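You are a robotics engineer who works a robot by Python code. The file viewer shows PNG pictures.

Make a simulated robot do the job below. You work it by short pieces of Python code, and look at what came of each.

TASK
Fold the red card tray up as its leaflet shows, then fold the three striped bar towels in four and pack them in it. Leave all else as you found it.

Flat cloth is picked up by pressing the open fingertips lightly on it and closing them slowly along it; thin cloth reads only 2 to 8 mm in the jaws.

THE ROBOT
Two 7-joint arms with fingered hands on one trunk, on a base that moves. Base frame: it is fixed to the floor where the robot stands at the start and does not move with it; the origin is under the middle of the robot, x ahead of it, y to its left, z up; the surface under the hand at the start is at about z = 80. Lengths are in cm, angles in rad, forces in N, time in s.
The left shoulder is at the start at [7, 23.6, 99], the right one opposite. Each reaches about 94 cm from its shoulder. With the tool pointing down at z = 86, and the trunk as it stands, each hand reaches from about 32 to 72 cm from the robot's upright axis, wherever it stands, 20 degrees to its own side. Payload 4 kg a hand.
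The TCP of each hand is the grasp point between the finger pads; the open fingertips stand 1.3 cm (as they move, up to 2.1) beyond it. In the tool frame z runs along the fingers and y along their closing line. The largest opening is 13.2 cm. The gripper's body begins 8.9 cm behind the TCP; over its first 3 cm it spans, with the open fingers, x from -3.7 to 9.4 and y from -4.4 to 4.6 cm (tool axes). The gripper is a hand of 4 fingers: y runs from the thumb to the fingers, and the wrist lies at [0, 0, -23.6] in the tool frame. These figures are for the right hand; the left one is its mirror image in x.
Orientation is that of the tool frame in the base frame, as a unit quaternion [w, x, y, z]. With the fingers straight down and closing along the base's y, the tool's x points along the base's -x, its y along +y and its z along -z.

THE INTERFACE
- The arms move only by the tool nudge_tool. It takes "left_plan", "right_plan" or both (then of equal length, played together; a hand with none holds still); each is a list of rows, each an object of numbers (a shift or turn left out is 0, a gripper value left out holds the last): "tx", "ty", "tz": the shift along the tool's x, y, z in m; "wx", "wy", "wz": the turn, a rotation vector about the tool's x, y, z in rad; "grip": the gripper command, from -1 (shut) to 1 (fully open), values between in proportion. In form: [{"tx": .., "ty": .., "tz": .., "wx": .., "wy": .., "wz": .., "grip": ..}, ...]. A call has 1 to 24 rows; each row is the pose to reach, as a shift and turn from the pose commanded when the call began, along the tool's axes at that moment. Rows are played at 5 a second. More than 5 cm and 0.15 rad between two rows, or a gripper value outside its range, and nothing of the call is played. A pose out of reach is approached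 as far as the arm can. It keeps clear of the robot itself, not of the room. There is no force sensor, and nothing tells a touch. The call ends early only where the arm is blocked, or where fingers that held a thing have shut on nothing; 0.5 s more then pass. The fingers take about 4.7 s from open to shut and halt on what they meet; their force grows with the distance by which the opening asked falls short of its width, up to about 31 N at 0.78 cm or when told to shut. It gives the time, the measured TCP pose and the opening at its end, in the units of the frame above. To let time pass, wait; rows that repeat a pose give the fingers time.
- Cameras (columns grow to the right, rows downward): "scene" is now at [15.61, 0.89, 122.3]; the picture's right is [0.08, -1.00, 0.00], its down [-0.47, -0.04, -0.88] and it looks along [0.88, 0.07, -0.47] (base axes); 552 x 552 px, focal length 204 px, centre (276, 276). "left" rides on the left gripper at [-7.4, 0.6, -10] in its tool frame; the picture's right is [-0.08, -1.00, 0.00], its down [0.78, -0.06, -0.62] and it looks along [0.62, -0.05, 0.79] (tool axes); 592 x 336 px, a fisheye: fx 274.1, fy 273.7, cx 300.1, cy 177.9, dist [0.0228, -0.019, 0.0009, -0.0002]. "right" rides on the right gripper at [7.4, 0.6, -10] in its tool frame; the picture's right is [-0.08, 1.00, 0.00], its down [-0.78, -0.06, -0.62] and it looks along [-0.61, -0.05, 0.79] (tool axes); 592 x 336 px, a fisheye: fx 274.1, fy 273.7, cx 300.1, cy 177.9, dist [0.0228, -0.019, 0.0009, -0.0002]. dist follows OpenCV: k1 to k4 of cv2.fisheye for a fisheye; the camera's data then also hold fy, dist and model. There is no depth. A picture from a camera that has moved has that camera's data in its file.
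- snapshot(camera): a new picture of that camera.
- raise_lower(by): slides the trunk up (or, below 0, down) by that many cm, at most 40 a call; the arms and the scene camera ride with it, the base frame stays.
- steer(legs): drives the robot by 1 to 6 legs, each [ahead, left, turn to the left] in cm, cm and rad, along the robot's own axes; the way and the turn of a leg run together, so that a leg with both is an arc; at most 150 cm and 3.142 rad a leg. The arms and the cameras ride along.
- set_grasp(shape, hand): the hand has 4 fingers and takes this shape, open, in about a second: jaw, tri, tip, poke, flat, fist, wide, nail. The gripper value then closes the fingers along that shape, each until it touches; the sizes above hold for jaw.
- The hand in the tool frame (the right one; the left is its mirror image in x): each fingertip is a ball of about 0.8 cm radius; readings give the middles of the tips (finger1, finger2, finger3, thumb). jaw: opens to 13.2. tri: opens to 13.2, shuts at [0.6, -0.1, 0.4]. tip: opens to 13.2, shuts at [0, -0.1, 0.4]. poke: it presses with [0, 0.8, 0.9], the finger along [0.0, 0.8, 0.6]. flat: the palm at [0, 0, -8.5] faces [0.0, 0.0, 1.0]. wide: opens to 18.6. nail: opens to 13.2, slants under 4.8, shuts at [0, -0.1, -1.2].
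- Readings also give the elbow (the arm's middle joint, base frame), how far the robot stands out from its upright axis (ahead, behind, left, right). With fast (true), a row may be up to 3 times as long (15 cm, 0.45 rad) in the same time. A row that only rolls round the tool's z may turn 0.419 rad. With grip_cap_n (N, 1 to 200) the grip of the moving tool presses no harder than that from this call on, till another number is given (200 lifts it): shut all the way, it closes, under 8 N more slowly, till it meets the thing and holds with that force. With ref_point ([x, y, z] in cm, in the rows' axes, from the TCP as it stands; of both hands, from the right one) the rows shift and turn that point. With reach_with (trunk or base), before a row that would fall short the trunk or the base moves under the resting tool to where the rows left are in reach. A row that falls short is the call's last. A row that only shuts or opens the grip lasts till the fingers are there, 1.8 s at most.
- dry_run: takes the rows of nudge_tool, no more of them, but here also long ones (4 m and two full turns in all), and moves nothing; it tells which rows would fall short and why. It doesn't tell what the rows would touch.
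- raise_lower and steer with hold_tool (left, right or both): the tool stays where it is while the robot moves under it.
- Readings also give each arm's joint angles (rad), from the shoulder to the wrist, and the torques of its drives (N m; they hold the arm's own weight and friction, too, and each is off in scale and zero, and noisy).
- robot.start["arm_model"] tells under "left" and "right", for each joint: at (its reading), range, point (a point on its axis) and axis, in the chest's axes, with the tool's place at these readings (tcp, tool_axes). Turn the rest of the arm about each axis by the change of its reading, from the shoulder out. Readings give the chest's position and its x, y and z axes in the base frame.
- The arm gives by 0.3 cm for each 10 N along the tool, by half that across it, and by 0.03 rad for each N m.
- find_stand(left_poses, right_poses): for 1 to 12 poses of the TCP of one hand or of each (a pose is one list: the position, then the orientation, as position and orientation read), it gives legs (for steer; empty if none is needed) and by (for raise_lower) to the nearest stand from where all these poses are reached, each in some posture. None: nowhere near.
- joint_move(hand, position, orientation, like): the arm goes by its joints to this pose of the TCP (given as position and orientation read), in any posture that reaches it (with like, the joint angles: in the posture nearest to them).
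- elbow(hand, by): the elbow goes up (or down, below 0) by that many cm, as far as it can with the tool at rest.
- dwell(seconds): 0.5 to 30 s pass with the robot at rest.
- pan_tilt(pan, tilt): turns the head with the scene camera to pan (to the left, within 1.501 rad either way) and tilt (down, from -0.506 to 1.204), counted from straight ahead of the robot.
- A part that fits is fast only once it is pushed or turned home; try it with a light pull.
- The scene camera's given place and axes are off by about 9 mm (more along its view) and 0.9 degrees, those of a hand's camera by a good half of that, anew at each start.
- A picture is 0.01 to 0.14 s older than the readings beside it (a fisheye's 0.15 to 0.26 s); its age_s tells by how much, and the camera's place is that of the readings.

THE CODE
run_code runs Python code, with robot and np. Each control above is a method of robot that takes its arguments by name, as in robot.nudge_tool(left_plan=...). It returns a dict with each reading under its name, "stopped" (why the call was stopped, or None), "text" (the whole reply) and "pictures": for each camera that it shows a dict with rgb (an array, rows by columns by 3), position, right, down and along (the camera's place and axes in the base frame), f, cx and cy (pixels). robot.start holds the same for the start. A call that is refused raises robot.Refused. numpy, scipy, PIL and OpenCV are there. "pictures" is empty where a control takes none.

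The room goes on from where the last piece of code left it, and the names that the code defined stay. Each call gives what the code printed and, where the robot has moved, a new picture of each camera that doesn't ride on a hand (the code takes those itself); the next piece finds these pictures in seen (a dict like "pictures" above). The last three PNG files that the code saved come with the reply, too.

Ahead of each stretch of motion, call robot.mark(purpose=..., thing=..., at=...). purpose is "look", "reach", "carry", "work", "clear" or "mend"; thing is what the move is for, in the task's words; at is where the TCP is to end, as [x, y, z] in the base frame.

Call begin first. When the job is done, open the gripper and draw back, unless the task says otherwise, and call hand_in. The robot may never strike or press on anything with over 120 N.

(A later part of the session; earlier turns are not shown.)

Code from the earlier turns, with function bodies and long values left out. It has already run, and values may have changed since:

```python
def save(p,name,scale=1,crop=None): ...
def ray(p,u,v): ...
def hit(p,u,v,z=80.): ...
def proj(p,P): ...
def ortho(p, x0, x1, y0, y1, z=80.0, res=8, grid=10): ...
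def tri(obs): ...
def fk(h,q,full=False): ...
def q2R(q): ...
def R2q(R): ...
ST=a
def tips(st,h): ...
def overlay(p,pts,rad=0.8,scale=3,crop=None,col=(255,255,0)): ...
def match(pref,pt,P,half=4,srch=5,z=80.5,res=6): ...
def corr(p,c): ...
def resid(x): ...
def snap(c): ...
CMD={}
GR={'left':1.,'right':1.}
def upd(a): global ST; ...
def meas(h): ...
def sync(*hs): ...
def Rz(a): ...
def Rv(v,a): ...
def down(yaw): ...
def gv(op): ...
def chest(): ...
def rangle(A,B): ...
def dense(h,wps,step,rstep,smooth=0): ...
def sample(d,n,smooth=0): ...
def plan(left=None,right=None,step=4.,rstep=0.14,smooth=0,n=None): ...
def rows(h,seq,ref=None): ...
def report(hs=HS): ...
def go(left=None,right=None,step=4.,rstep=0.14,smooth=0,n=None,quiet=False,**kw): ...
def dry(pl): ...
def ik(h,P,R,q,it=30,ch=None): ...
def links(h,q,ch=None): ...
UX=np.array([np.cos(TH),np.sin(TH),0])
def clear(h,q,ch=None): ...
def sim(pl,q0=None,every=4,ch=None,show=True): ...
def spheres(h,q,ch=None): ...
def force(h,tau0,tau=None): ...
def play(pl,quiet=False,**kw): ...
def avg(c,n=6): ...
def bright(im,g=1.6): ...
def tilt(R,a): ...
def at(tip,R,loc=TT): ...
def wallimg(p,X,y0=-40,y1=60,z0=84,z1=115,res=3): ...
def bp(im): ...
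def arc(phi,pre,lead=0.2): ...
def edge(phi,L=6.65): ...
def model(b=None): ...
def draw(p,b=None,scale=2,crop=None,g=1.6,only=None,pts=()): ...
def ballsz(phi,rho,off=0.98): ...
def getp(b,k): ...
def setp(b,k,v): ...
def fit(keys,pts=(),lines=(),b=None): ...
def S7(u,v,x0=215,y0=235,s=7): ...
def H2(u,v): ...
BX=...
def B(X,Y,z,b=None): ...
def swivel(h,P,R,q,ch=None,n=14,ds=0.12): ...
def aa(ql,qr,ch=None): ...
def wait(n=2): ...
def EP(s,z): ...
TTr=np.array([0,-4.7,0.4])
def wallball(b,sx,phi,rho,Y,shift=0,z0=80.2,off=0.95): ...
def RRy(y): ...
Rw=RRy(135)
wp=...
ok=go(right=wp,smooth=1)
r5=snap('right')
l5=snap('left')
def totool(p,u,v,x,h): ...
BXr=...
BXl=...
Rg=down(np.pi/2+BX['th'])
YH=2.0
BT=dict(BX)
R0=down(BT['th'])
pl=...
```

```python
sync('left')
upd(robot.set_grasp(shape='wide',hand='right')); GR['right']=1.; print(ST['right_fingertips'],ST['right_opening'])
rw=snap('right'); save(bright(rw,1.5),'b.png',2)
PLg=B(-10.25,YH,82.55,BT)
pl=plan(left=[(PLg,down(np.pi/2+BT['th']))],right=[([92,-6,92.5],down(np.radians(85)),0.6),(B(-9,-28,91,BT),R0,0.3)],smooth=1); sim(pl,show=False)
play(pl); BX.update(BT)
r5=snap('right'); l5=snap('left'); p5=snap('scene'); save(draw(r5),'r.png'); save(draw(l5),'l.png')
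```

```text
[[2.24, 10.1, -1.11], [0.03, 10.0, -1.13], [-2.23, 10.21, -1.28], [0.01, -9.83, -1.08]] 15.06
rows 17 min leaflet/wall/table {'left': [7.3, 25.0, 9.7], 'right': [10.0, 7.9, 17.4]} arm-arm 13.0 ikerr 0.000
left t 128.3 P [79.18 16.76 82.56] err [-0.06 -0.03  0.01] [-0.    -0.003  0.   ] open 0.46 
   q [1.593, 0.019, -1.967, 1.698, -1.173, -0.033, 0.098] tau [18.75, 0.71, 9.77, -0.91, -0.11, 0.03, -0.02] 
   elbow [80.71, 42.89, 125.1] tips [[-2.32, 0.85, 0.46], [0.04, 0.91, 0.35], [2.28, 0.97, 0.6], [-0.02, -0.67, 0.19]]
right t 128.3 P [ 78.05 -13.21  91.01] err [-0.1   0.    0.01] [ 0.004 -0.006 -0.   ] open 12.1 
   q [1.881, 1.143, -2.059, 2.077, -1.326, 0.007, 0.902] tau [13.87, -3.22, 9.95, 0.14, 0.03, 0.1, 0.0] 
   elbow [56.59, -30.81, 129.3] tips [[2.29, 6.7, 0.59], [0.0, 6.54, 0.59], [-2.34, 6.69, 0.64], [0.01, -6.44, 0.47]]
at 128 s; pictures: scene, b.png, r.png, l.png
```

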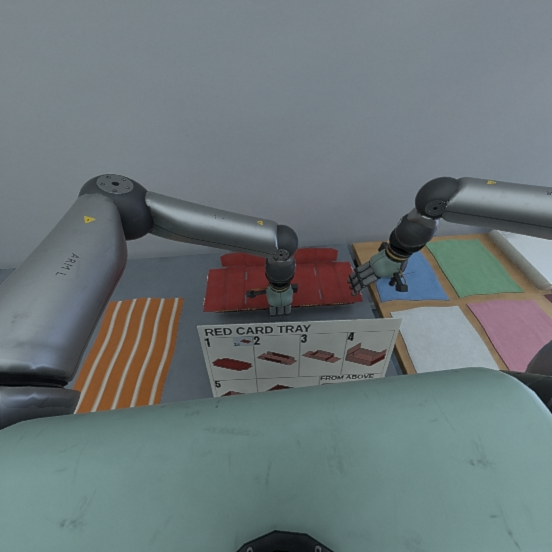

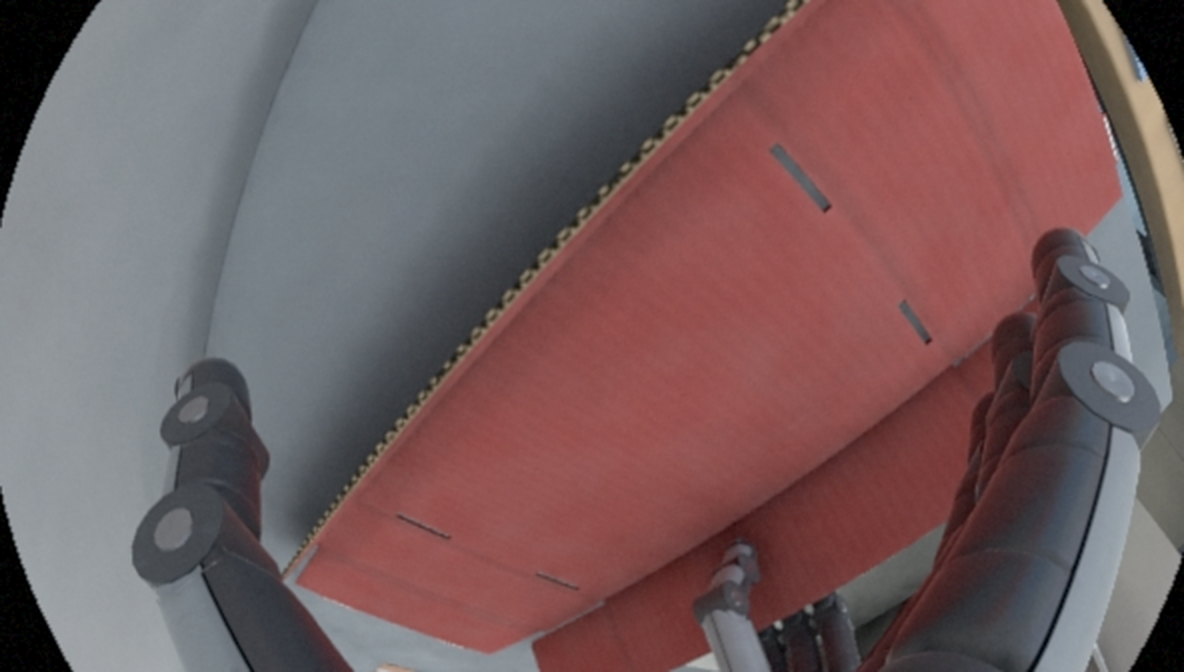

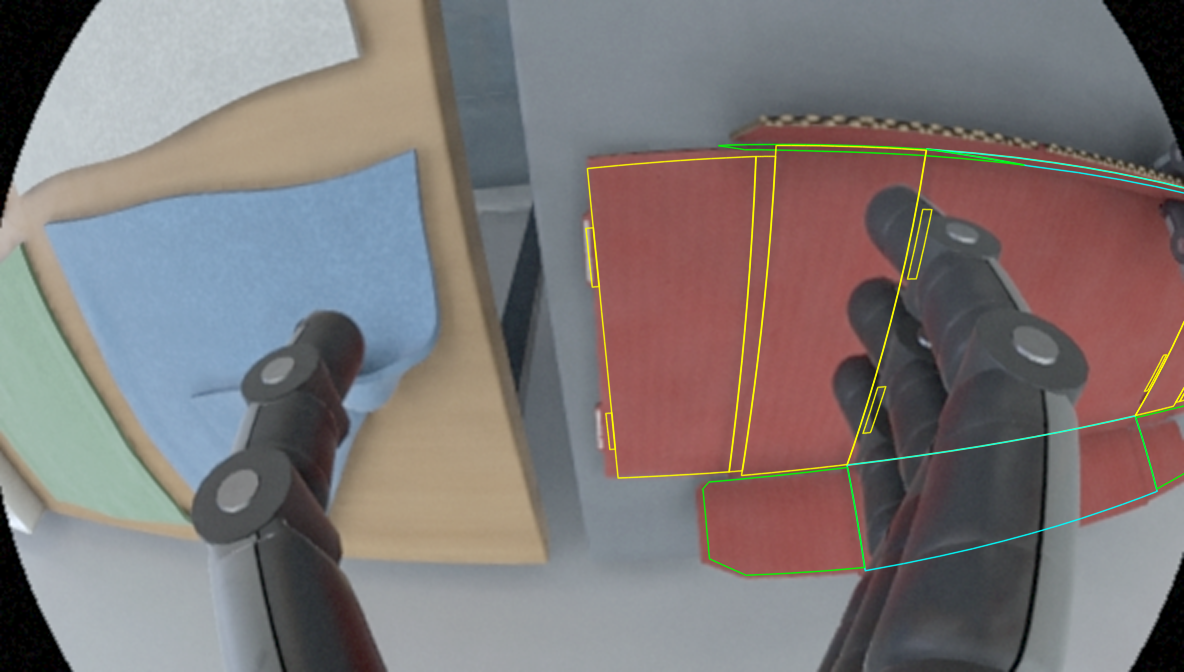

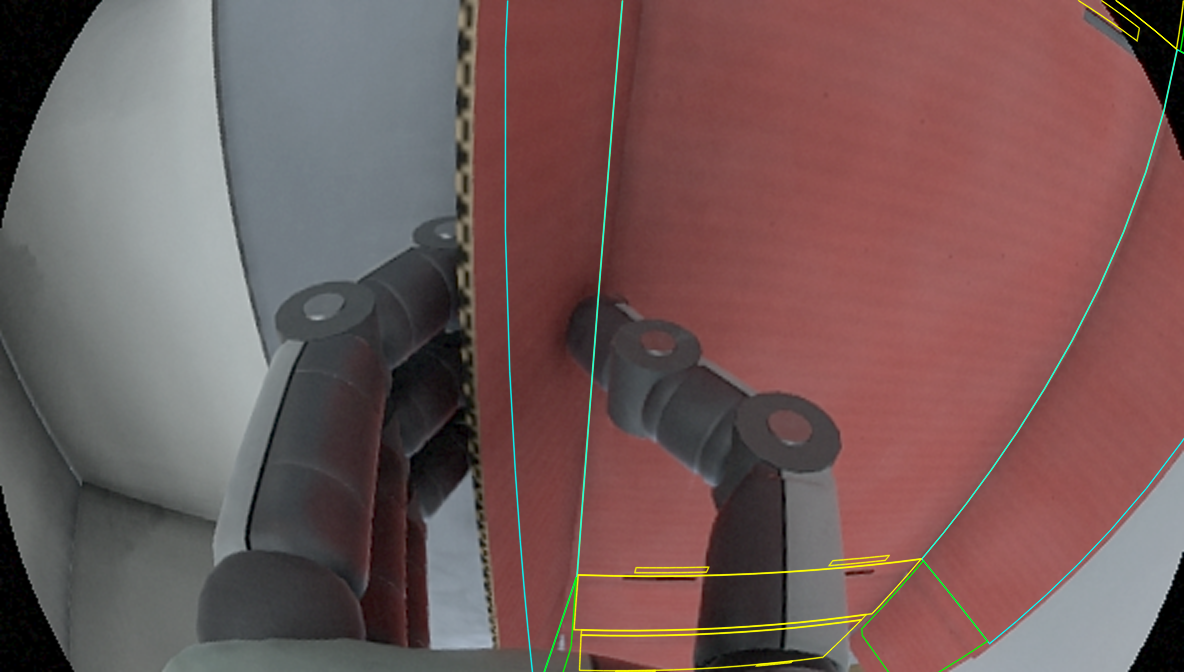

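```python
print('wide',[totool(rw,*H2(*uv),x,'right').tolist() for uv,x in zip([(1094,276),(1112,380),(192,408),(172,528)],(3.25,3.3,0.95,1.0))] if False else '')
def totool2(p,u,v,x,P,R):
    o=R.T@(p['position']-P); d=R.T@ray(p,u,v); return (o+d*(x-o[0])/d[0])[1:].round(1)
Pm,Rm_=meas('right'); print('wide',[totool2(r5,*H2(*uv),x,Pm,Rm_).tolist() for uv,x in zip([(1094,276),(1112,380),(192,408),(172,528)],(3.25,3.3,0.95,1.0))])
BXr=dict(BX); BXr['z']=80.25
BXr=fit(['x','y','th','far','near'],b=BXr,pts=[(r5,'R2',2,*H2(587,157)),(r5,'R2',1,*H2(606,478)),(r5,'fr',3,*H2(702,561)),(r5,'fr',4,*H2(745,576)),(r5,'nr',4,*H2(762,120)),(r5,'nr',3,*H2(732,135))],lines=[(r5,'near',1,2,*H2(1130,170))])
def ER(h,psi=0,lean=0,b=None):
    b=b or BX; R=tilt(down(b['th']+(0 if h=='right' else np.pi)),-np.radians(psi))
    return Rv(Rz(b['th'])@[0,1,0],-np.radians(lean))@R    # lean>0: wrist toward the robot
def U(h,X,u,z,b=None):
    return B(X,(-1 if h=='right' else 1)*(14.25+u),80.1+z,b)
FT=np.array([0,6.6,0.6])
def FP(h,X,u,z,psi=0,lean=0,loc=None,b=None):
    R=ER(h,psi,lean,b); return at(U(h,X,u,z,b),R,FT if loc is None else loc),R
BX.update({k:BXr[k] for k in ('x','y','th','far','near')})
EAR=[(-10.9,6.55),(-6.85,4.85),(-4.0,0.95),(-3.2,-1.6),(-4.2,-3.7)]
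wp=[(*FP('right',-15.8,6.6,8.0),None,2.5),(*FP('right',-15.8,6.6,4.5),None,1.8)]+[(*FP('right',X,u,4.6),None,1.5) for X,u in EAR]
pl=plan(right=wp,smooth=1); q=sim(pl,every=4)
```

```text
wide 
wide [[8.5, -3.6], [6.5, -6.1], [-8.3, -2.9], [-6.8, -5.9]]
{'x': 89.126, 'y': 13.576, 'th': -0.083, 'far': 69.432, 'near': 71.801} res [-5.6  3.   1.5 -0.8 -0.5 -1.5 -3.4 -0.6 23.9  6.   0.  -0.8 -1.2]
3 right [ 1.81  1.26 -2.12  2.25 -1.27 -0.14  0.96] e0.000 elbow [ 53. -32. 127.] clr [ 6.6 31.  14.2]
7 right [ 1.76  1.15 -2.12  2.09 -1.21 -0.11  0.9 ] e0.000 elbow [ 57. -31. 127.] clr [10.4 26.9 12.5]
11 right [ 1.74  0.99 -2.09  1.94 -1.18 -0.05  0.92] e0.000 elbow [ 62. -28. 127.] clr [13.1 22.2 12.5]
15 right [ 1.71  0.83 -2.05  1.86 -1.18 -0.02  1.01] e0.000 elbow [ 66. -25. 128.] clr [12.2 19.6 12.5]
17 right [ 1.7   0.78 -2.04  1.89 -1.19 -0.03  1.09] e0.000 elbow [ 67. -24. 127.] clr [10.6 20.1 12.5]
rows 18 min leaflet/wall/table {'right': [6.4, 19.6, 12.4]} arm-arm 10.7 ikerr 0.000
at 128 s; pictures: none, as the robot has not moved
```

```python
robot.mark(purpose='work',thing='red card tray, near right ear',at=wp[-1][0].round(1).tolist())
ok=play(pl); report(['left'])
BX['nr']=130
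r5=snap('right'); l5=snap('left'); save(draw(r5),'r.png'); save(draw(l5),'l.png')
```

```text
right t 132.4 P [83.41 -3.2  85.3 ] err [-0.11 -0.03  0.  ] [-0.004 -0.002  0.001] open 12.02 
   q [1.712, 0.784, -2.051, 1.909, -1.182, -0.035, 1.1] tau [18.25, 0.02, 9.88, 0.96, 0.28, 0.25, -0.03] 
   elbow [67.21, -23.59, 127.81] tips [[2.34, 6.83, 0.57], [0.02, 6.81, 0.47], [-2.3, 6.91, 0.49], [-0.01, -6.98, 0.31]]
left t 132.4 P [79.17 16.8  82.59] err [-0.07  0.01  0.04] [-0.    -0.003  0.   ] open 0.4 
   q [1.595, 0.019, -1.965, 1.7, -1.176, -0.033, 0.103] tau [17.6, -0.51, 9.9, -1.32, 0.54, -0.08, -0.13] 
   elbow [80.71, 42.89, 125.1] tips [[-2.31, 1.08, 0.43], [0.04, 0.91, 0.35], [2.27, 0.84, 0.36], [-0.02, -0.67, 0.19]]
at 132 s; pictures: scene, r.png, l.png
```

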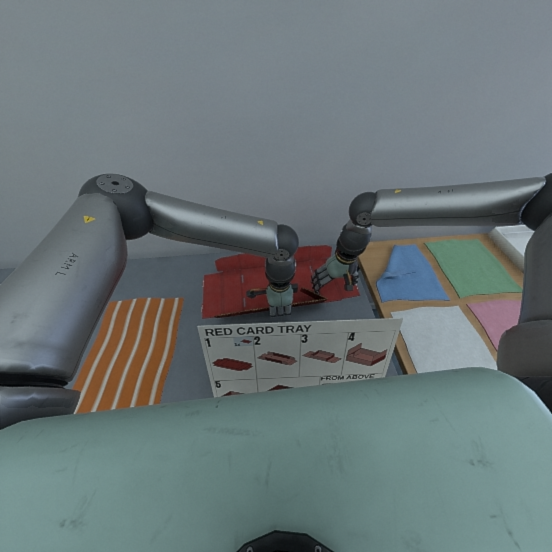

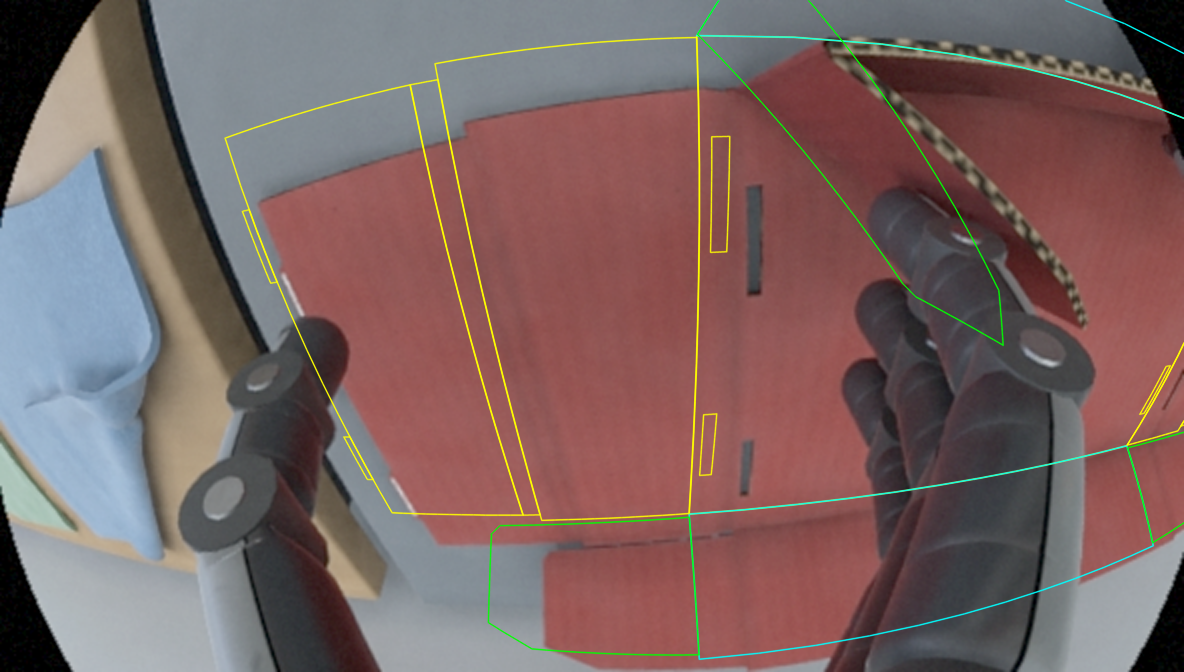

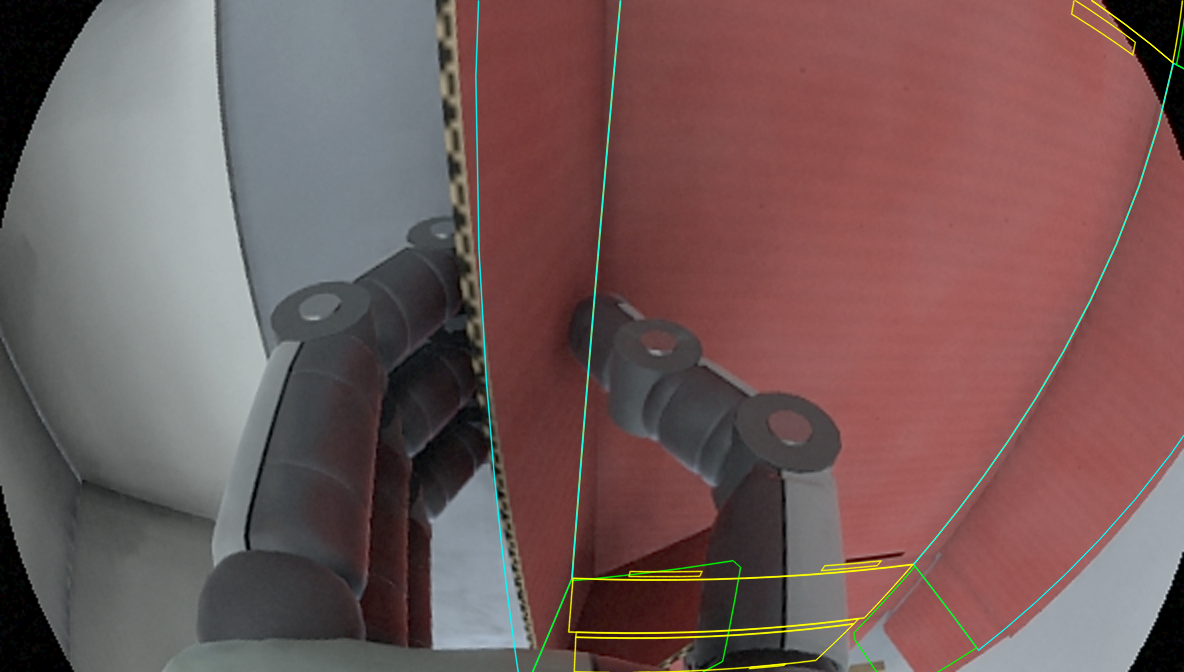

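```python
BX=fit(['x','y','th','near','nr'],pts=[(r5,'R2',2,*H2(260,202)),(r5,'R2',1,*H2(440,545)),(r5,'Rs-1',3,*H2(748,185)),(r5,'Rs-1',0,*H2(748,293)),(r5,'Rs1',0,*H2(742,440)),(r5,'Rs1',3,*H2(740,494)),(r5,'near',2,*H2(826,46)),(r5,'nr',3,*H2(1085,322))],lines=[(r5,'near',1,2,*H2(1140,84))])
bo=dict(BX); bo.update(x=89.126,y=13.576,th=-0.083)
wp=[(*FP('right',-3.2,-1.0,4.6,b=bo),None,1.5),(*FP('right',-3.2,6.5,5.0,b=bo),None,2),(*FP('right',6,8.5,8.5,lean=5),None,3),(*FP('right',15.6,6.8,8.0,lean=11),None,3)]
pl=plan(right=wp,smooth=1); q=sim(pl,every=4)
print(tips(ST,'right').round(1), U('right',15.6+3.1,6.8,4.6)@UX)
```

```text
{'x': 90.099, 'y': 14.987, 'th': -0.031, 'near': 71.828, 'nr': 142.911} res [ 5.5 -2.2  1.6 -2.7  1.1  1.7  0.7  0.5  0.5 -0.3 -0.6 -0.1 -4.5 -0.7 -7.  -0.7  1.4]
3 right [ 1.74  0.91 -2.09  1.83 -1.17  0.    0.9 ] e0.000 elbow [ 64. -27. 128.] clr [14.7 19.4 12.7]
7 right [ 1.77  0.87 -2.09  1.61 -1.16  0.08  0.71] e0.000 elbow [ 65. -26. 129.] clr [16.4 13.6 14.9]
11 right [ 1.72  0.64 -2.09  1.21 -1.07  0.18  0.57] e0.000 elbow [ 70. -20. 128.] clr [14.9  3.4 15.9]
12 right [ 1.7   0.57 -2.09  1.09 -1.04  0.2   0.54] e0.000 elbow [ 72. -18. 128.] clr [14.3  0.9 15.5]
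rows 13 min leaflet/wall/table {'right': [11.6, 0.9, 12.5]} arm-arm 12.2 ikerr 0.000
[[ 81.6   3.8  84.7]
 [ 83.9   3.6  84.8]
 [ 86.3   3.5  84.8]
 [ 82.8 -10.2  85. ]] 108.32559221058345
at 132 s; pictures: none, as the robot has not moved
```

```python
def carry(h,bnew,bold=None):
    bold=bold or BX; P,R=CMD[h]; Rr=Rz(bnew['th']-bold['th'])
    return np.array([bnew['x'],bnew['y'],0])+Rr@(P-[bold['x'],bold['y'],0]),Rr@R
BT=dict(BX); BT.update(x=88.7,y=14.4,th=-0.085)
wp=[(*FP('right',-3.2,-1.0,4.6,b=bo),None,1.5),(*FP('right',-3.2,6.5,5.0,b=bo),None,2),(*FP('right',6,8.5,8.5,lean=5,b=BT),None,3),(*FP('right',15.6,6.8,8.0,lean=11,b=BT),None,3)]
robot.mark(purpose='reach',thing='red card tray, far right ear',at=wp[-1][0].round(1).tolist())
pl=plan(right=wp,left=[carry('left',BT)],smooth=1); q=sim(pl,show=False)
ok=play(pl); BX=dict(BT); BX['nr']=68
r5=snap('right'); l5=snap('left'); p5=snap('scene'); save(draw(r5),'r.png'); save(draw(l5),'l.png'); save(draw(p5,scale=7,crop=(195,230,375,335)),'a.png')
```

```text
rows 13 min leaflet/wall/table {'left': [8.5, 25.1, 9.7], 'right': [11.5, 3.7, 12.5]} arm-arm 12.0 ikerr 0.000
left t 135.5 P [77.92 16.8  82.59] err [-0.03  0.01  0.04] [ 0.    -0.     0.003] open 0.4 
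   q [1.593, 0.014, -1.967, 1.737, -1.176, -0.045, 0.089] tau [16.8, -0.38, 8.52, -0.73, -0.13, 0.31, -0.09] 
   elbow [80.72, 42.71, 125.11] tips [[-2.31, 1.08, 0.43], [0.04, 0.91, 0.35], [2.27, 0.84, 0.36], [-0.02, -0.67, 0.19]]
right t 135.5 P [101.76 -14.5   88.7 ] err [-0.02 -0.04  0.01] [-0.004 -0.     0.002] open 12.01 
   q [1.735, 0.686, -2.091, 1.272, -1.047, 0.122, 0.632] tau [23.3, 0.29, 9.95, -1.21, 0.44, -0.18, 0.08] 
   elbow [69.31, -21.09, 128.7] tips [[2.34, 6.83, 0.57], [0.02, 6.81, 0.47], [-2.3, 6.91, 0.49], [-0.01, -6.98, 0.31]]
at 135 s; pictures: scene, r.png, l.png, a.png
```

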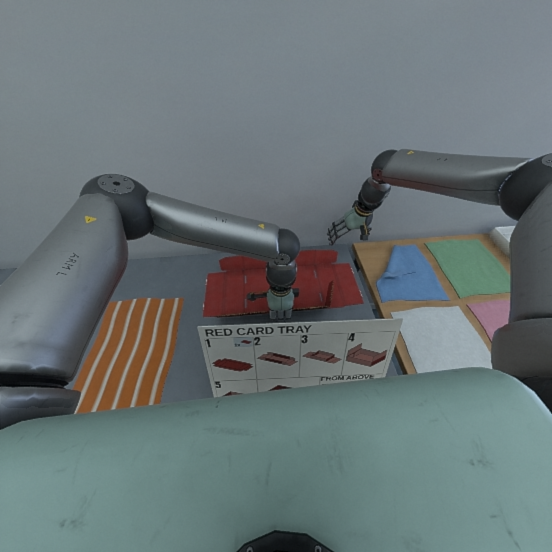

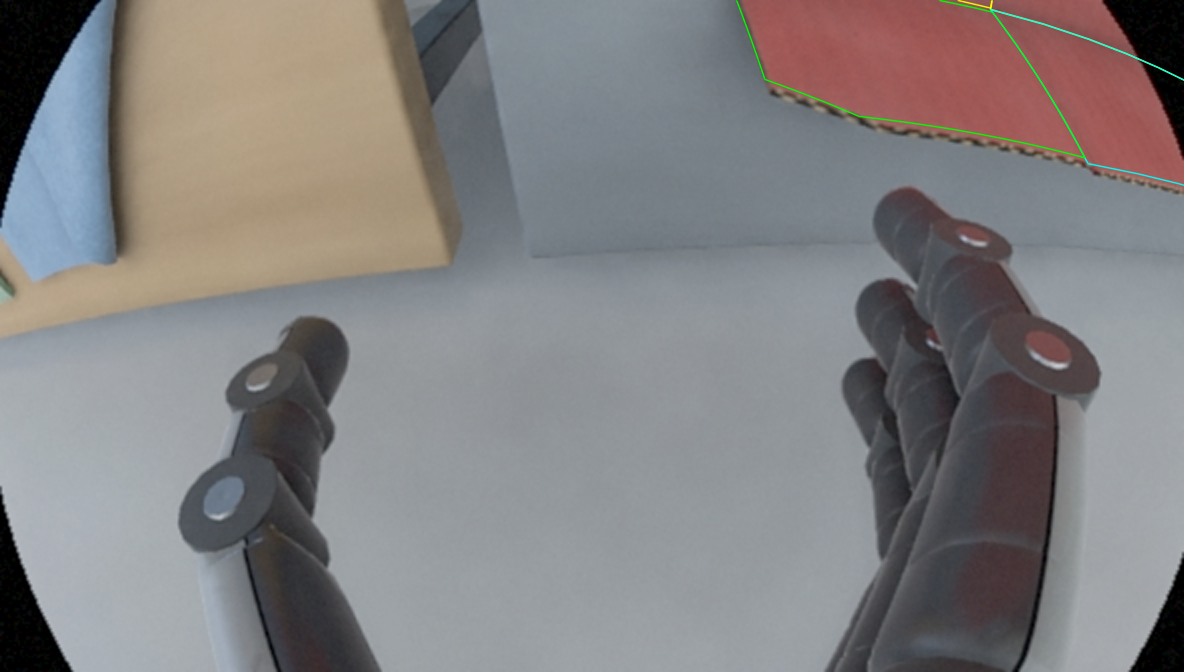

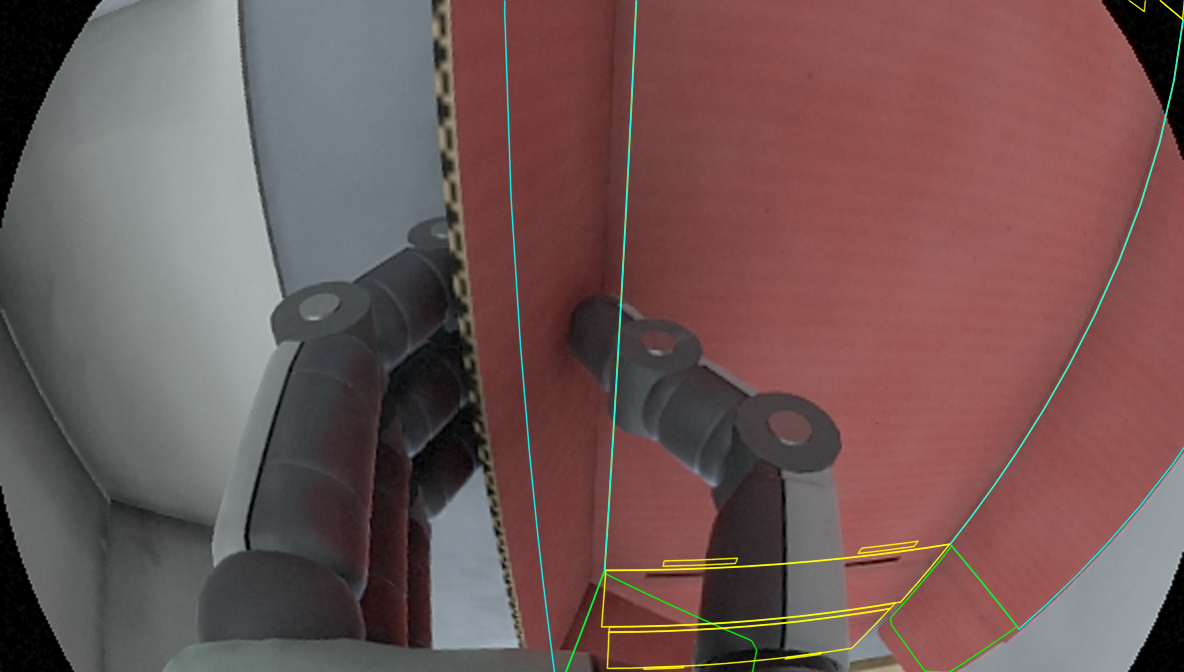

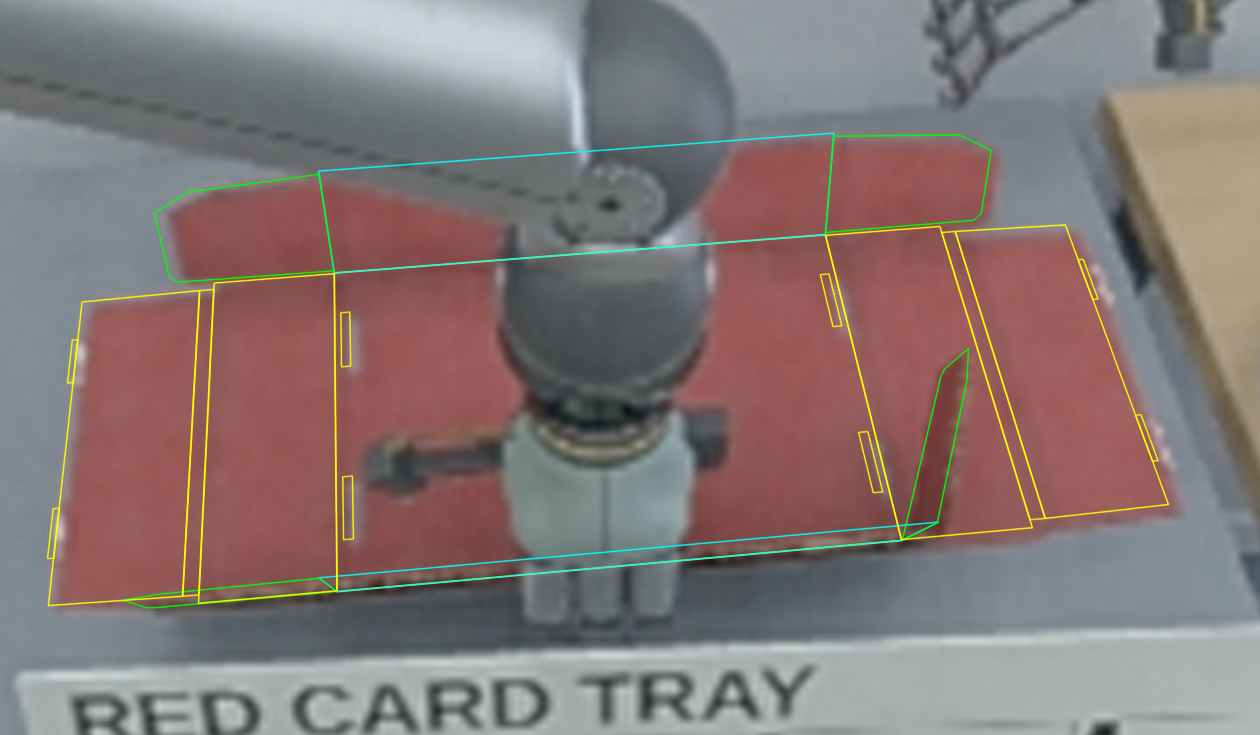

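```python
wp=[(*FP('right',15.6,6.6,4.7,lean=11),None,1.5)]+[(*FP('right',-X,u,4.7,lean=ln),None,1.4) for (X,u),ln in zip(EAR,(7,3,0,0,0))]
robot.mark(purpose='work',thing='red card tray, far right ear',at=wp[-1][0].round(1).tolist())
PLh=CMD['left'][0]-[0,0,0.3]
pl=plan(right=wp,left=[(PLh,None,None,0.15),(PLh+1e-3,None,None,1e-3/6)],smooth=1); q=sim(pl,show=False)
ok=play(pl,grip_cap_n=26); BX['fr']=135
r5=snap('right'); l5=snap('left'); save(draw(r5),'r.png'); save(draw(l5),'l.png')
```

```text
rows 16 min leaflet/wall/table {'left': [8.5, 25.0, 9.5], 'right': [14.4, 3.7, 12.4]} arm-arm 12.3 ikerr 0.000
left t 139.0 P [77.9  16.82 82.51] err [-0.05  0.03  0.26] [ 0.    -0.     0.005] open 0.4 
   q [1.592, 0.014, -1.967, 1.731, -1.175, -0.045, 0.086] tau [15.59, -0.19, 6.87, -1.05, 0.06, -0.04, -0.08] 
   elbow [80.72, 42.71, 125.11] tips [[-2.26, 0.89, 0.44], [0.04, 0.91, 0.35], [2.27, 0.84, 0.36], [-0.05, -0.59, 0.04]]
right t 139.0 P [91.37 -2.97 85.47] err [-0.06  0.07  0.07] [ 0.002 -0.002 -0.003] open 12.1 
   q [1.676, 0.637, -2.014, 1.583, -1.185, 0.077, 0.953] tau [21.59, 1.12, 10.24, 0.05, 0.28, 0.02, 0.01] 
   elbow [70.59, -19.69, 127.31] tips [[2.32, 6.93, 0.53], [0.02, 6.81, 0.47], [-2.22, 6.9, 0.55], [-0.01, -6.98, 0.31]]
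at 139 s; pictures: scene, r.png, l.png
```

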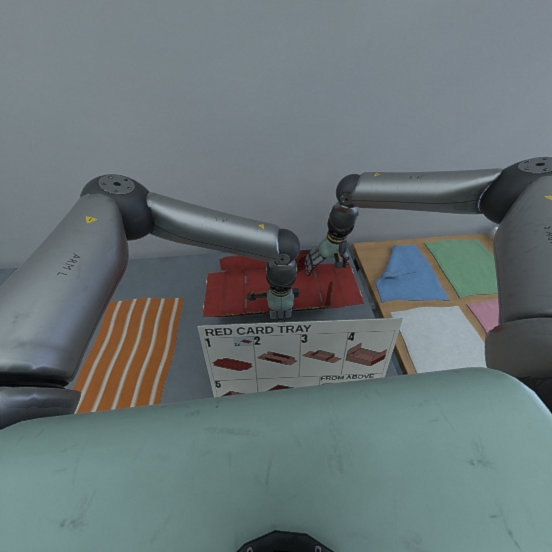

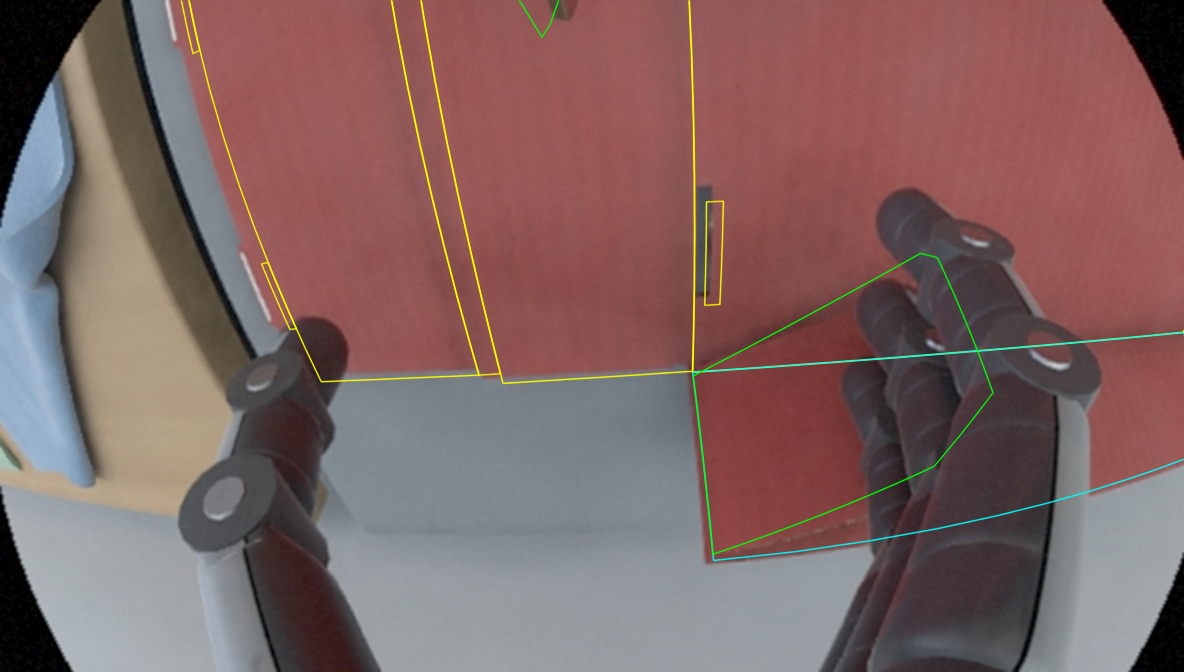

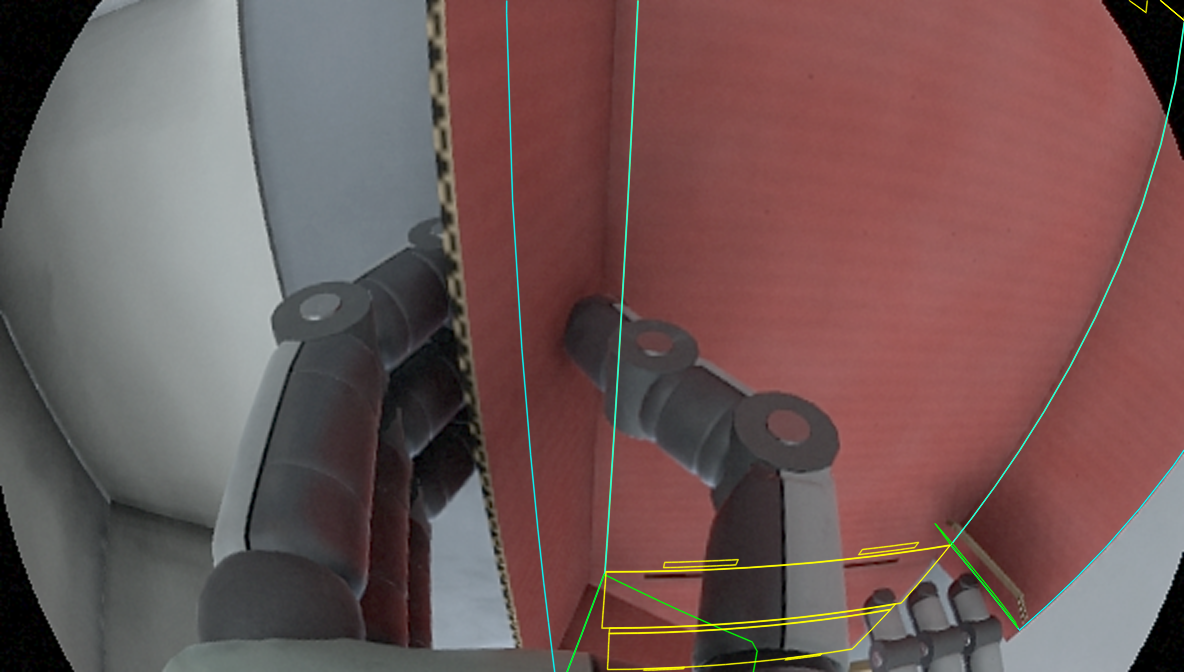

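```python
def gw(op): return float(np.clip(op/18.6*2-1,-1,1))
BX.update(x=88.55,y=14.0,th=-0.085,fr=68,nr=68,near=69,far=69)
Rg=down(np.pi/2+BX['th']); YH=-1.5
P1=plan(right=[(*FP('right',3.2,-1.0,4.7),None,1.5),(*FP('right',3.2,6.5,5.2),None,2),(*FP('right',2,7,11),gw(10),2.5)],
        left=[(CMD['left'][0]+[0,0,0.3],None,None,0.1),(None,None,gv(6))],smooth=1)
sim(P1,show=False)
robot.mark(purpose='clear',thing='red card tray, far right ear',at=P1['right'][-1][0].round(1).tolist())
play(P1)
P2=plan(left=[(CMD['left'][0]+[-0.6,0,7.5],None,gv(8),2.5),([80,32,92],down(np.radians(125)),gv(11)),(FP('left',-12,7.5,10)[0],ER('left'),1)],
        right=[(B(-4,-17,93),down(np.radians(40)),gw(8)),(B(-10.8,YH-3,91.5),Rg,gw(6.5)),(B(-10.8,YH,88.5),Rg,gw(6),2),(B(-10.4,YH,82.5),Rg,gw(5),2)],smooth=1)
q=sim(P2,every=4)
```

```text
rows 14 min leaflet/wall/table {'left': [8.5, 25.1, 9.5], 'right': [14.5, 13.0, 12.6]} arm-arm 13.0 ikerr 0.000
left t 142.5 P [77.9  16.85 82.56] err [-0.05  0.06  0.01] [0.    0.003 0.003] open 5.42 
   q [1.592, 0.016, -1.967, 1.733, -1.176, -0.044, 0.084] tau [18.2, 0.33, 9.25, -0.95, 0.05, 0.05, -0.05] 
   elbow [80.72, 42.79, 125.11] tips [[-2.4, 3.75, 0.48], [-0.08, 3.57, 0.55], [2.26, 3.53, 0.52], [0.03, -3.68, 0.39]]
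right t 142.5 P [ 88.12 -13.91  91.73] err [-0.06  0.01  0.03] [ 0.002 -0.004 -0.003] open 10.22 
   q [1.852, 0.913, -2.058, 1.693, -1.285, 0.133, 0.766] tau [18.32, -2.18, 10.25, -0.57, 0.01, 0.07, -0.01] 
   elbow [63.3, -26.61, 130.68] tips [[2.31, 5.77, 0.53], [-0.02, 5.77, 0.58], [-2.35, 5.64, 0.52], [-0.02, -6.01, 0.38]]
3 left [ 1.71  0.07 -1.86  1.84 -1.26  0.06  0.14] e0.000 elbow [ 81.  44. 130.] clr [ 8.7 25.2 16.9]
3 right [ 1.88  0.84 -2.05  1.9  -1.27  0.11  0.5 ] e0.000 elbow [ 65. -25. 132.] clr [14.6 19.1 19.8]
7 left [ 1.72  0.36 -1.84  2.04 -1.31  0.03  0.54] e0.000 elbow [ 80.  54. 130.] clr [ 7.4 26.5 18.5]
7 right [ 1.88  0.7  -2.03  2.07 -1.24  0.08  0.27] e0.000 elbow [ 69. -22. 133.] clr [12.4 23.5 19.6]
11 left [ 1.73  0.61 -1.85  2.16 -1.34  0.    0.9 ] e0.000 elbow [ 78.  63. 129.] clr [ 5.6 27.1 18.8]
11 right [ 1.83  0.48 -2.    2.13 -1.19  0.04  0.05] e0.000 elbow [ 73. -15. 133.] clr [ 9.6 27.5 18.1]
15 left [ 1.72  0.81 -1.87  2.23 -1.35 -0.04  1.27] e0.000 elbow [ 74.  69. 128.] clr [ 6.1 27.9 18.1]
15 right [ 1.7   0.37 -2.06  2.01 -1.12 -0.08  0.04] e0.000 elbow [ 75. -12. 128.] clr [ 9.4 26.5 11.6]
16 left [ 1.71  0.86 -1.88  2.24 -1.36 -0.05  1.35] e0.000 elbow [ 73.  70. 128.] clr [ 6.5 28.1 17.9]
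16 right [ 1.66  0.35 -2.08  1.98 -1.1  -0.11  0.01] e0.000 elbow [ 75. -11. 127.] clr [ 9.4 26.2  9.7]
rows 17 min leaflet/wall/table {'left': [5.5, 25.0, 11.6], 'right': [9.4, 16.1, 9.7]} arm-arm 14.0 ikerr 0.000
at 142 s; pictures: scene
```

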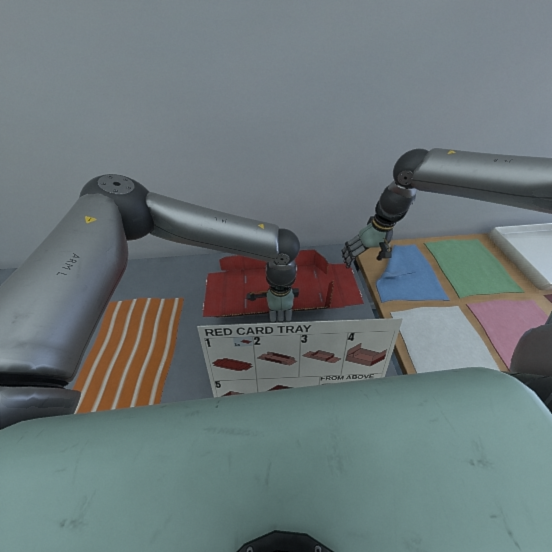

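```python
robot.mark(purpose='reach',thing='red card tray, near long wall and left ears',at=P2['right'][-1][0].round(1).tolist())
ok=play(P2)
r5=snap('right'); l5=snap('left'); p5=snap('scene'); save(draw(r5),'r.png'); save(draw(l5),'l.png'); save(draw(p5,scale=7,crop=(195,230,375,335)),'a.png')
```

```text
left t 147.0 P [78.96 43.29 90.69] err [-0.04  0.02 -0.01] [-0.004  0.    -0.003] open 13.14 
   q [1.838, 0.833, -2.026, 2.262, -1.257, -0.024, 1.379] tau [14.29, -1.49, 8.47, -0.92, 0.11, 0.05, -0.02] 
   elbow [73.0, 69.6, 131.0] tips [[-2.21, 7.39, 0.49], [0.0, 7.36, 0.51], [2.35, 7.38, 0.53], [-0.05, -7.59, 0.35]]
right t 147.0 P [77.97 13.45 82.5 ] err [-0.09  0.06  0.  ] [-0.003  0.     0.002] open 5.04 
   q [1.669, 0.358, -2.086, 1.995, -1.094, -0.11, 0.019] tau [19.52, 1.42, 9.45, 1.5, 0.02, 0.02, 0.08] 
   elbow [75.11, -11.31, 127.31] tips [[2.34, 3.28, 0.6], [0.01, 3.33, 0.48], [-2.31, 3.3, 0.5], [-0.02, -3.5, 0.35]]
at 147 s; pictures: scene, r.png, l.png, a.png
```

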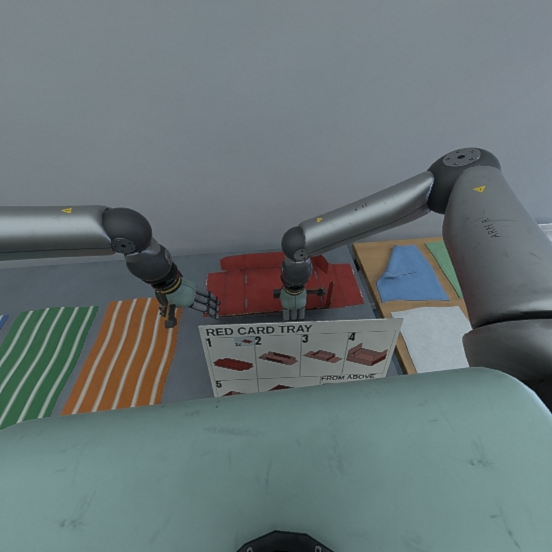

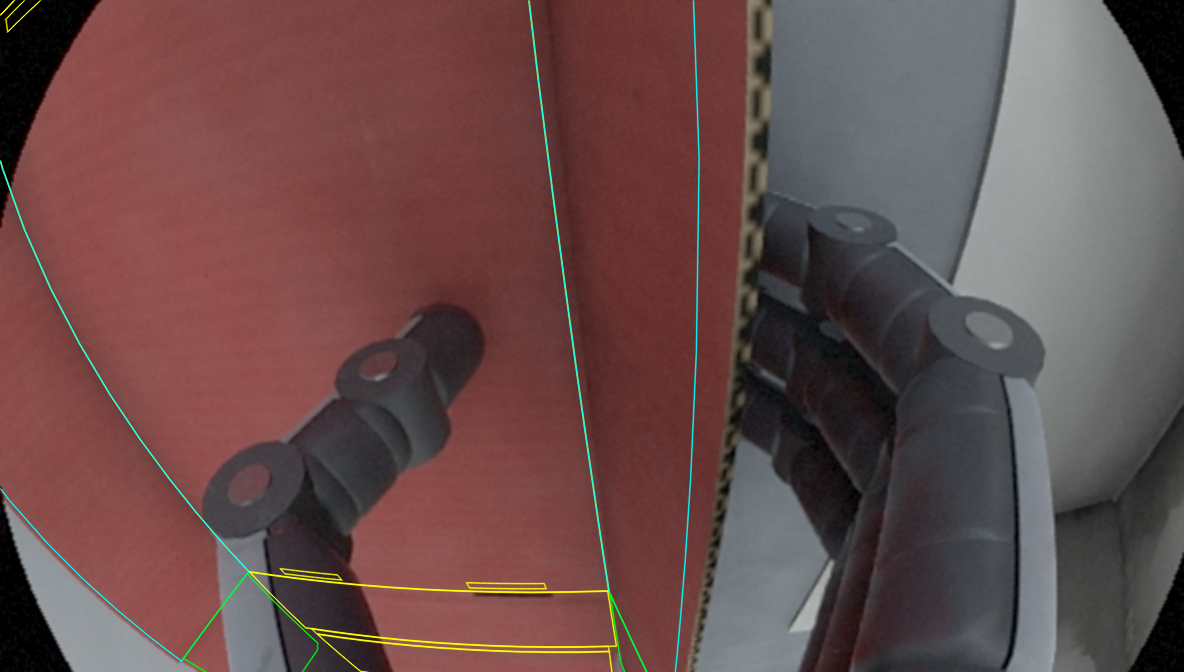

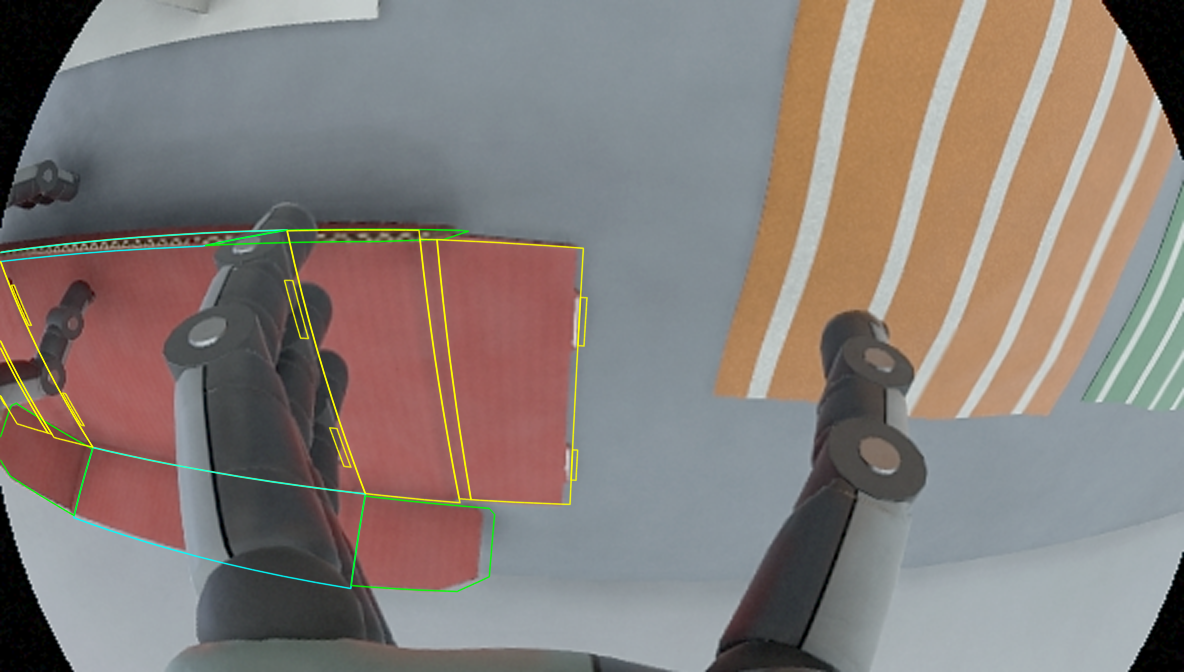

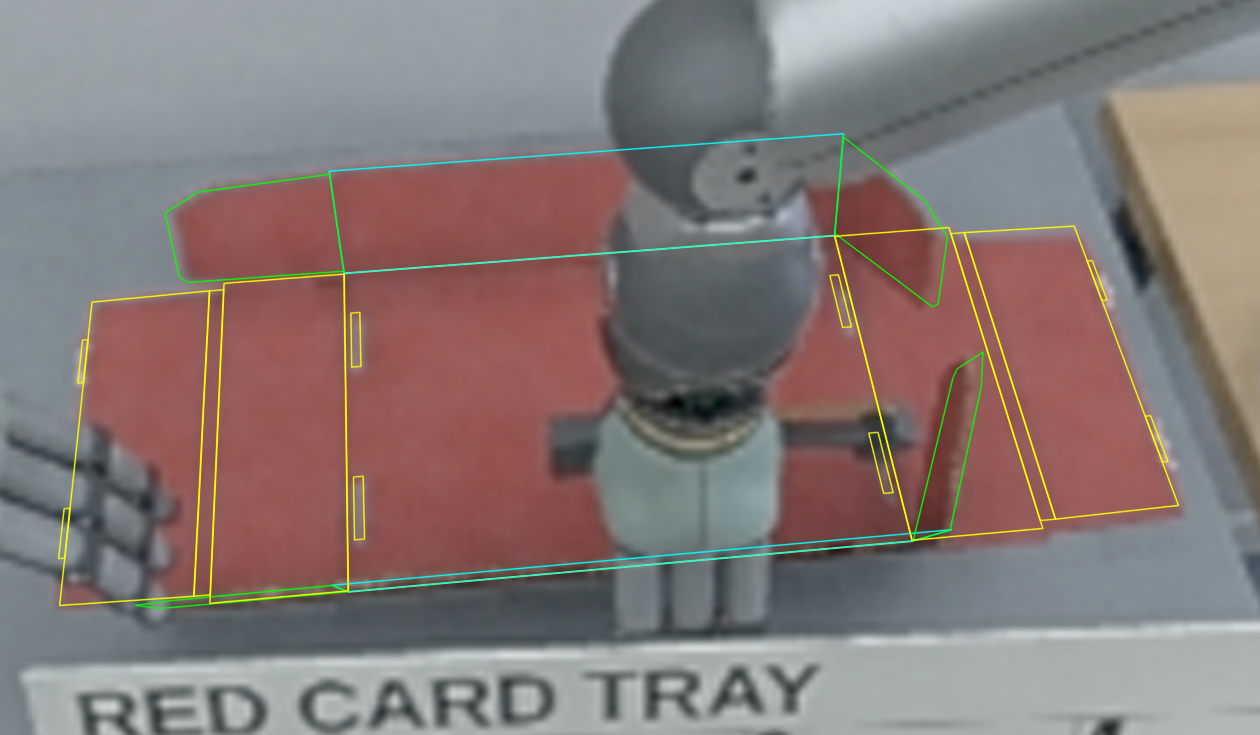

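```python
BL=dict(BX); BL.update(x=88.4,y=13.5,th=-0.092,z=80.05)
FT=np.array([0,6.8,0.5])
def FL(X,u,z,**k): return FP('left',X,u,z,b=BL,**k)
PR=CMD['right'][0]-UX*0.45
robot.mark(purpose='reach',thing='red card tray, near left ear',at=FL(-15.8,6.6,4.4)[0].round(1).tolist())
go(right=[(PR,None,-1)],left=[(*FL(-15.8,6.8,8.0),gv(12),1),(*FL(-15.8,6.6,4.4),None,1)],n=12,grip_cap_n=26)
wp=[(*FL(X,u,4.5),None,1.5) for X,u in EAR]
robot.mark(purpose='work',thing='red card tray, near left ear',at=wp[-1][0].round(1).tolist())
PR2=PR-[0,0,0.3]
pl=plan(left=wp,right=[(PR2,None,None,0.3),(PR2+1e-3,None,None,1e-3/10)],smooth=1); sim(pl,show=False)
ok=play(pl); BL['nl']=140
r5=snap('right'); l5=snap('left'); save(draw(r5,BL),'r.png'); save(draw(l5,BL),'l.png')
```

```text
left t 149.9 P [75.17 42.54 84.99] err [-0.04  0.06 -0.01] [-0.006  0.     0.004] open 11.92 
   q [1.707, 0.794, -2.094, 2.302, -1.178, -0.209, 1.435] tau [14.3, -1.14, 7.95, 0.38, 0.04, -0.01, -0.06] 
   elbow [74.2, 68.59, 127.5] tips [[-2.29, 6.77, 0.53], [0.02, 6.82, 0.43], [2.32, 6.66, 0.58], [0.06, -6.91, 0.37]]
right t 149.9 P [77.5  13.43 82.51] err [-0.11  0.01  0.01] [-0.003  0.     0.002] open 0.0 
   q [1.669, 0.361, -2.084, 2.012, -1.098, -0.117, 0.033] tau [19.22, 1.45, 9.32, 1.37, -0.13, -0.01, 0.09] 
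   elbow [75.1, -11.39, 127.21] tips [[2.22, 0.68, 0.56], [0.08, 0.73, 0.61], [-2.34, 0.85, 0.45], [-0.01, -1.11, 0.41]]
rows 19 min leaflet/wall/table {'left': [6.0, 19.9, 12.2], 'right': [9.0, 26.5, 9.4]} arm-arm 9.5 ikerr 0.000
left t 154.3 P [85.75 31.17 85.1 ] err [-0.06  0.01  0.  ] [-0.006  0.002  0.002] open 11.98 
   q [1.669, 0.422, -1.988, 1.836, -1.18, -0.012, 1.381] tau [18.38, 0.16, 9.29, -1.19, 0.37, 0.13, -0.05] 
   elbow [79.9, 56.91, 127.4] tips [[-2.29, 6.77, 0.53], [0.02, 6.82, 0.43], [2.29, 6.78, 0.5], [-0.03, -6.96, 0.47]]
right t 154.3 P [77.6  13.44 82.36] err [-0.01  0.02  0.16] [-0.001 -0.001 -0.001] open 0.07 
   q [1.665, 0.36, -2.086, 2.007, -1.096, -0.12, 0.031] tau [17.6, 1.29, 7.75, 1.38, -0.15, 0.01, -0.03] 
   elbow [75.08, -11.39, 127.08] tips [[2.33, 0.59, 0.47], [-0.05, 0.58, 0.51], [-2.31, 0.69, 0.44], [0.0, -0.88, 0.29]]
at 154 s; pictures: scene, r.png, l.png
```

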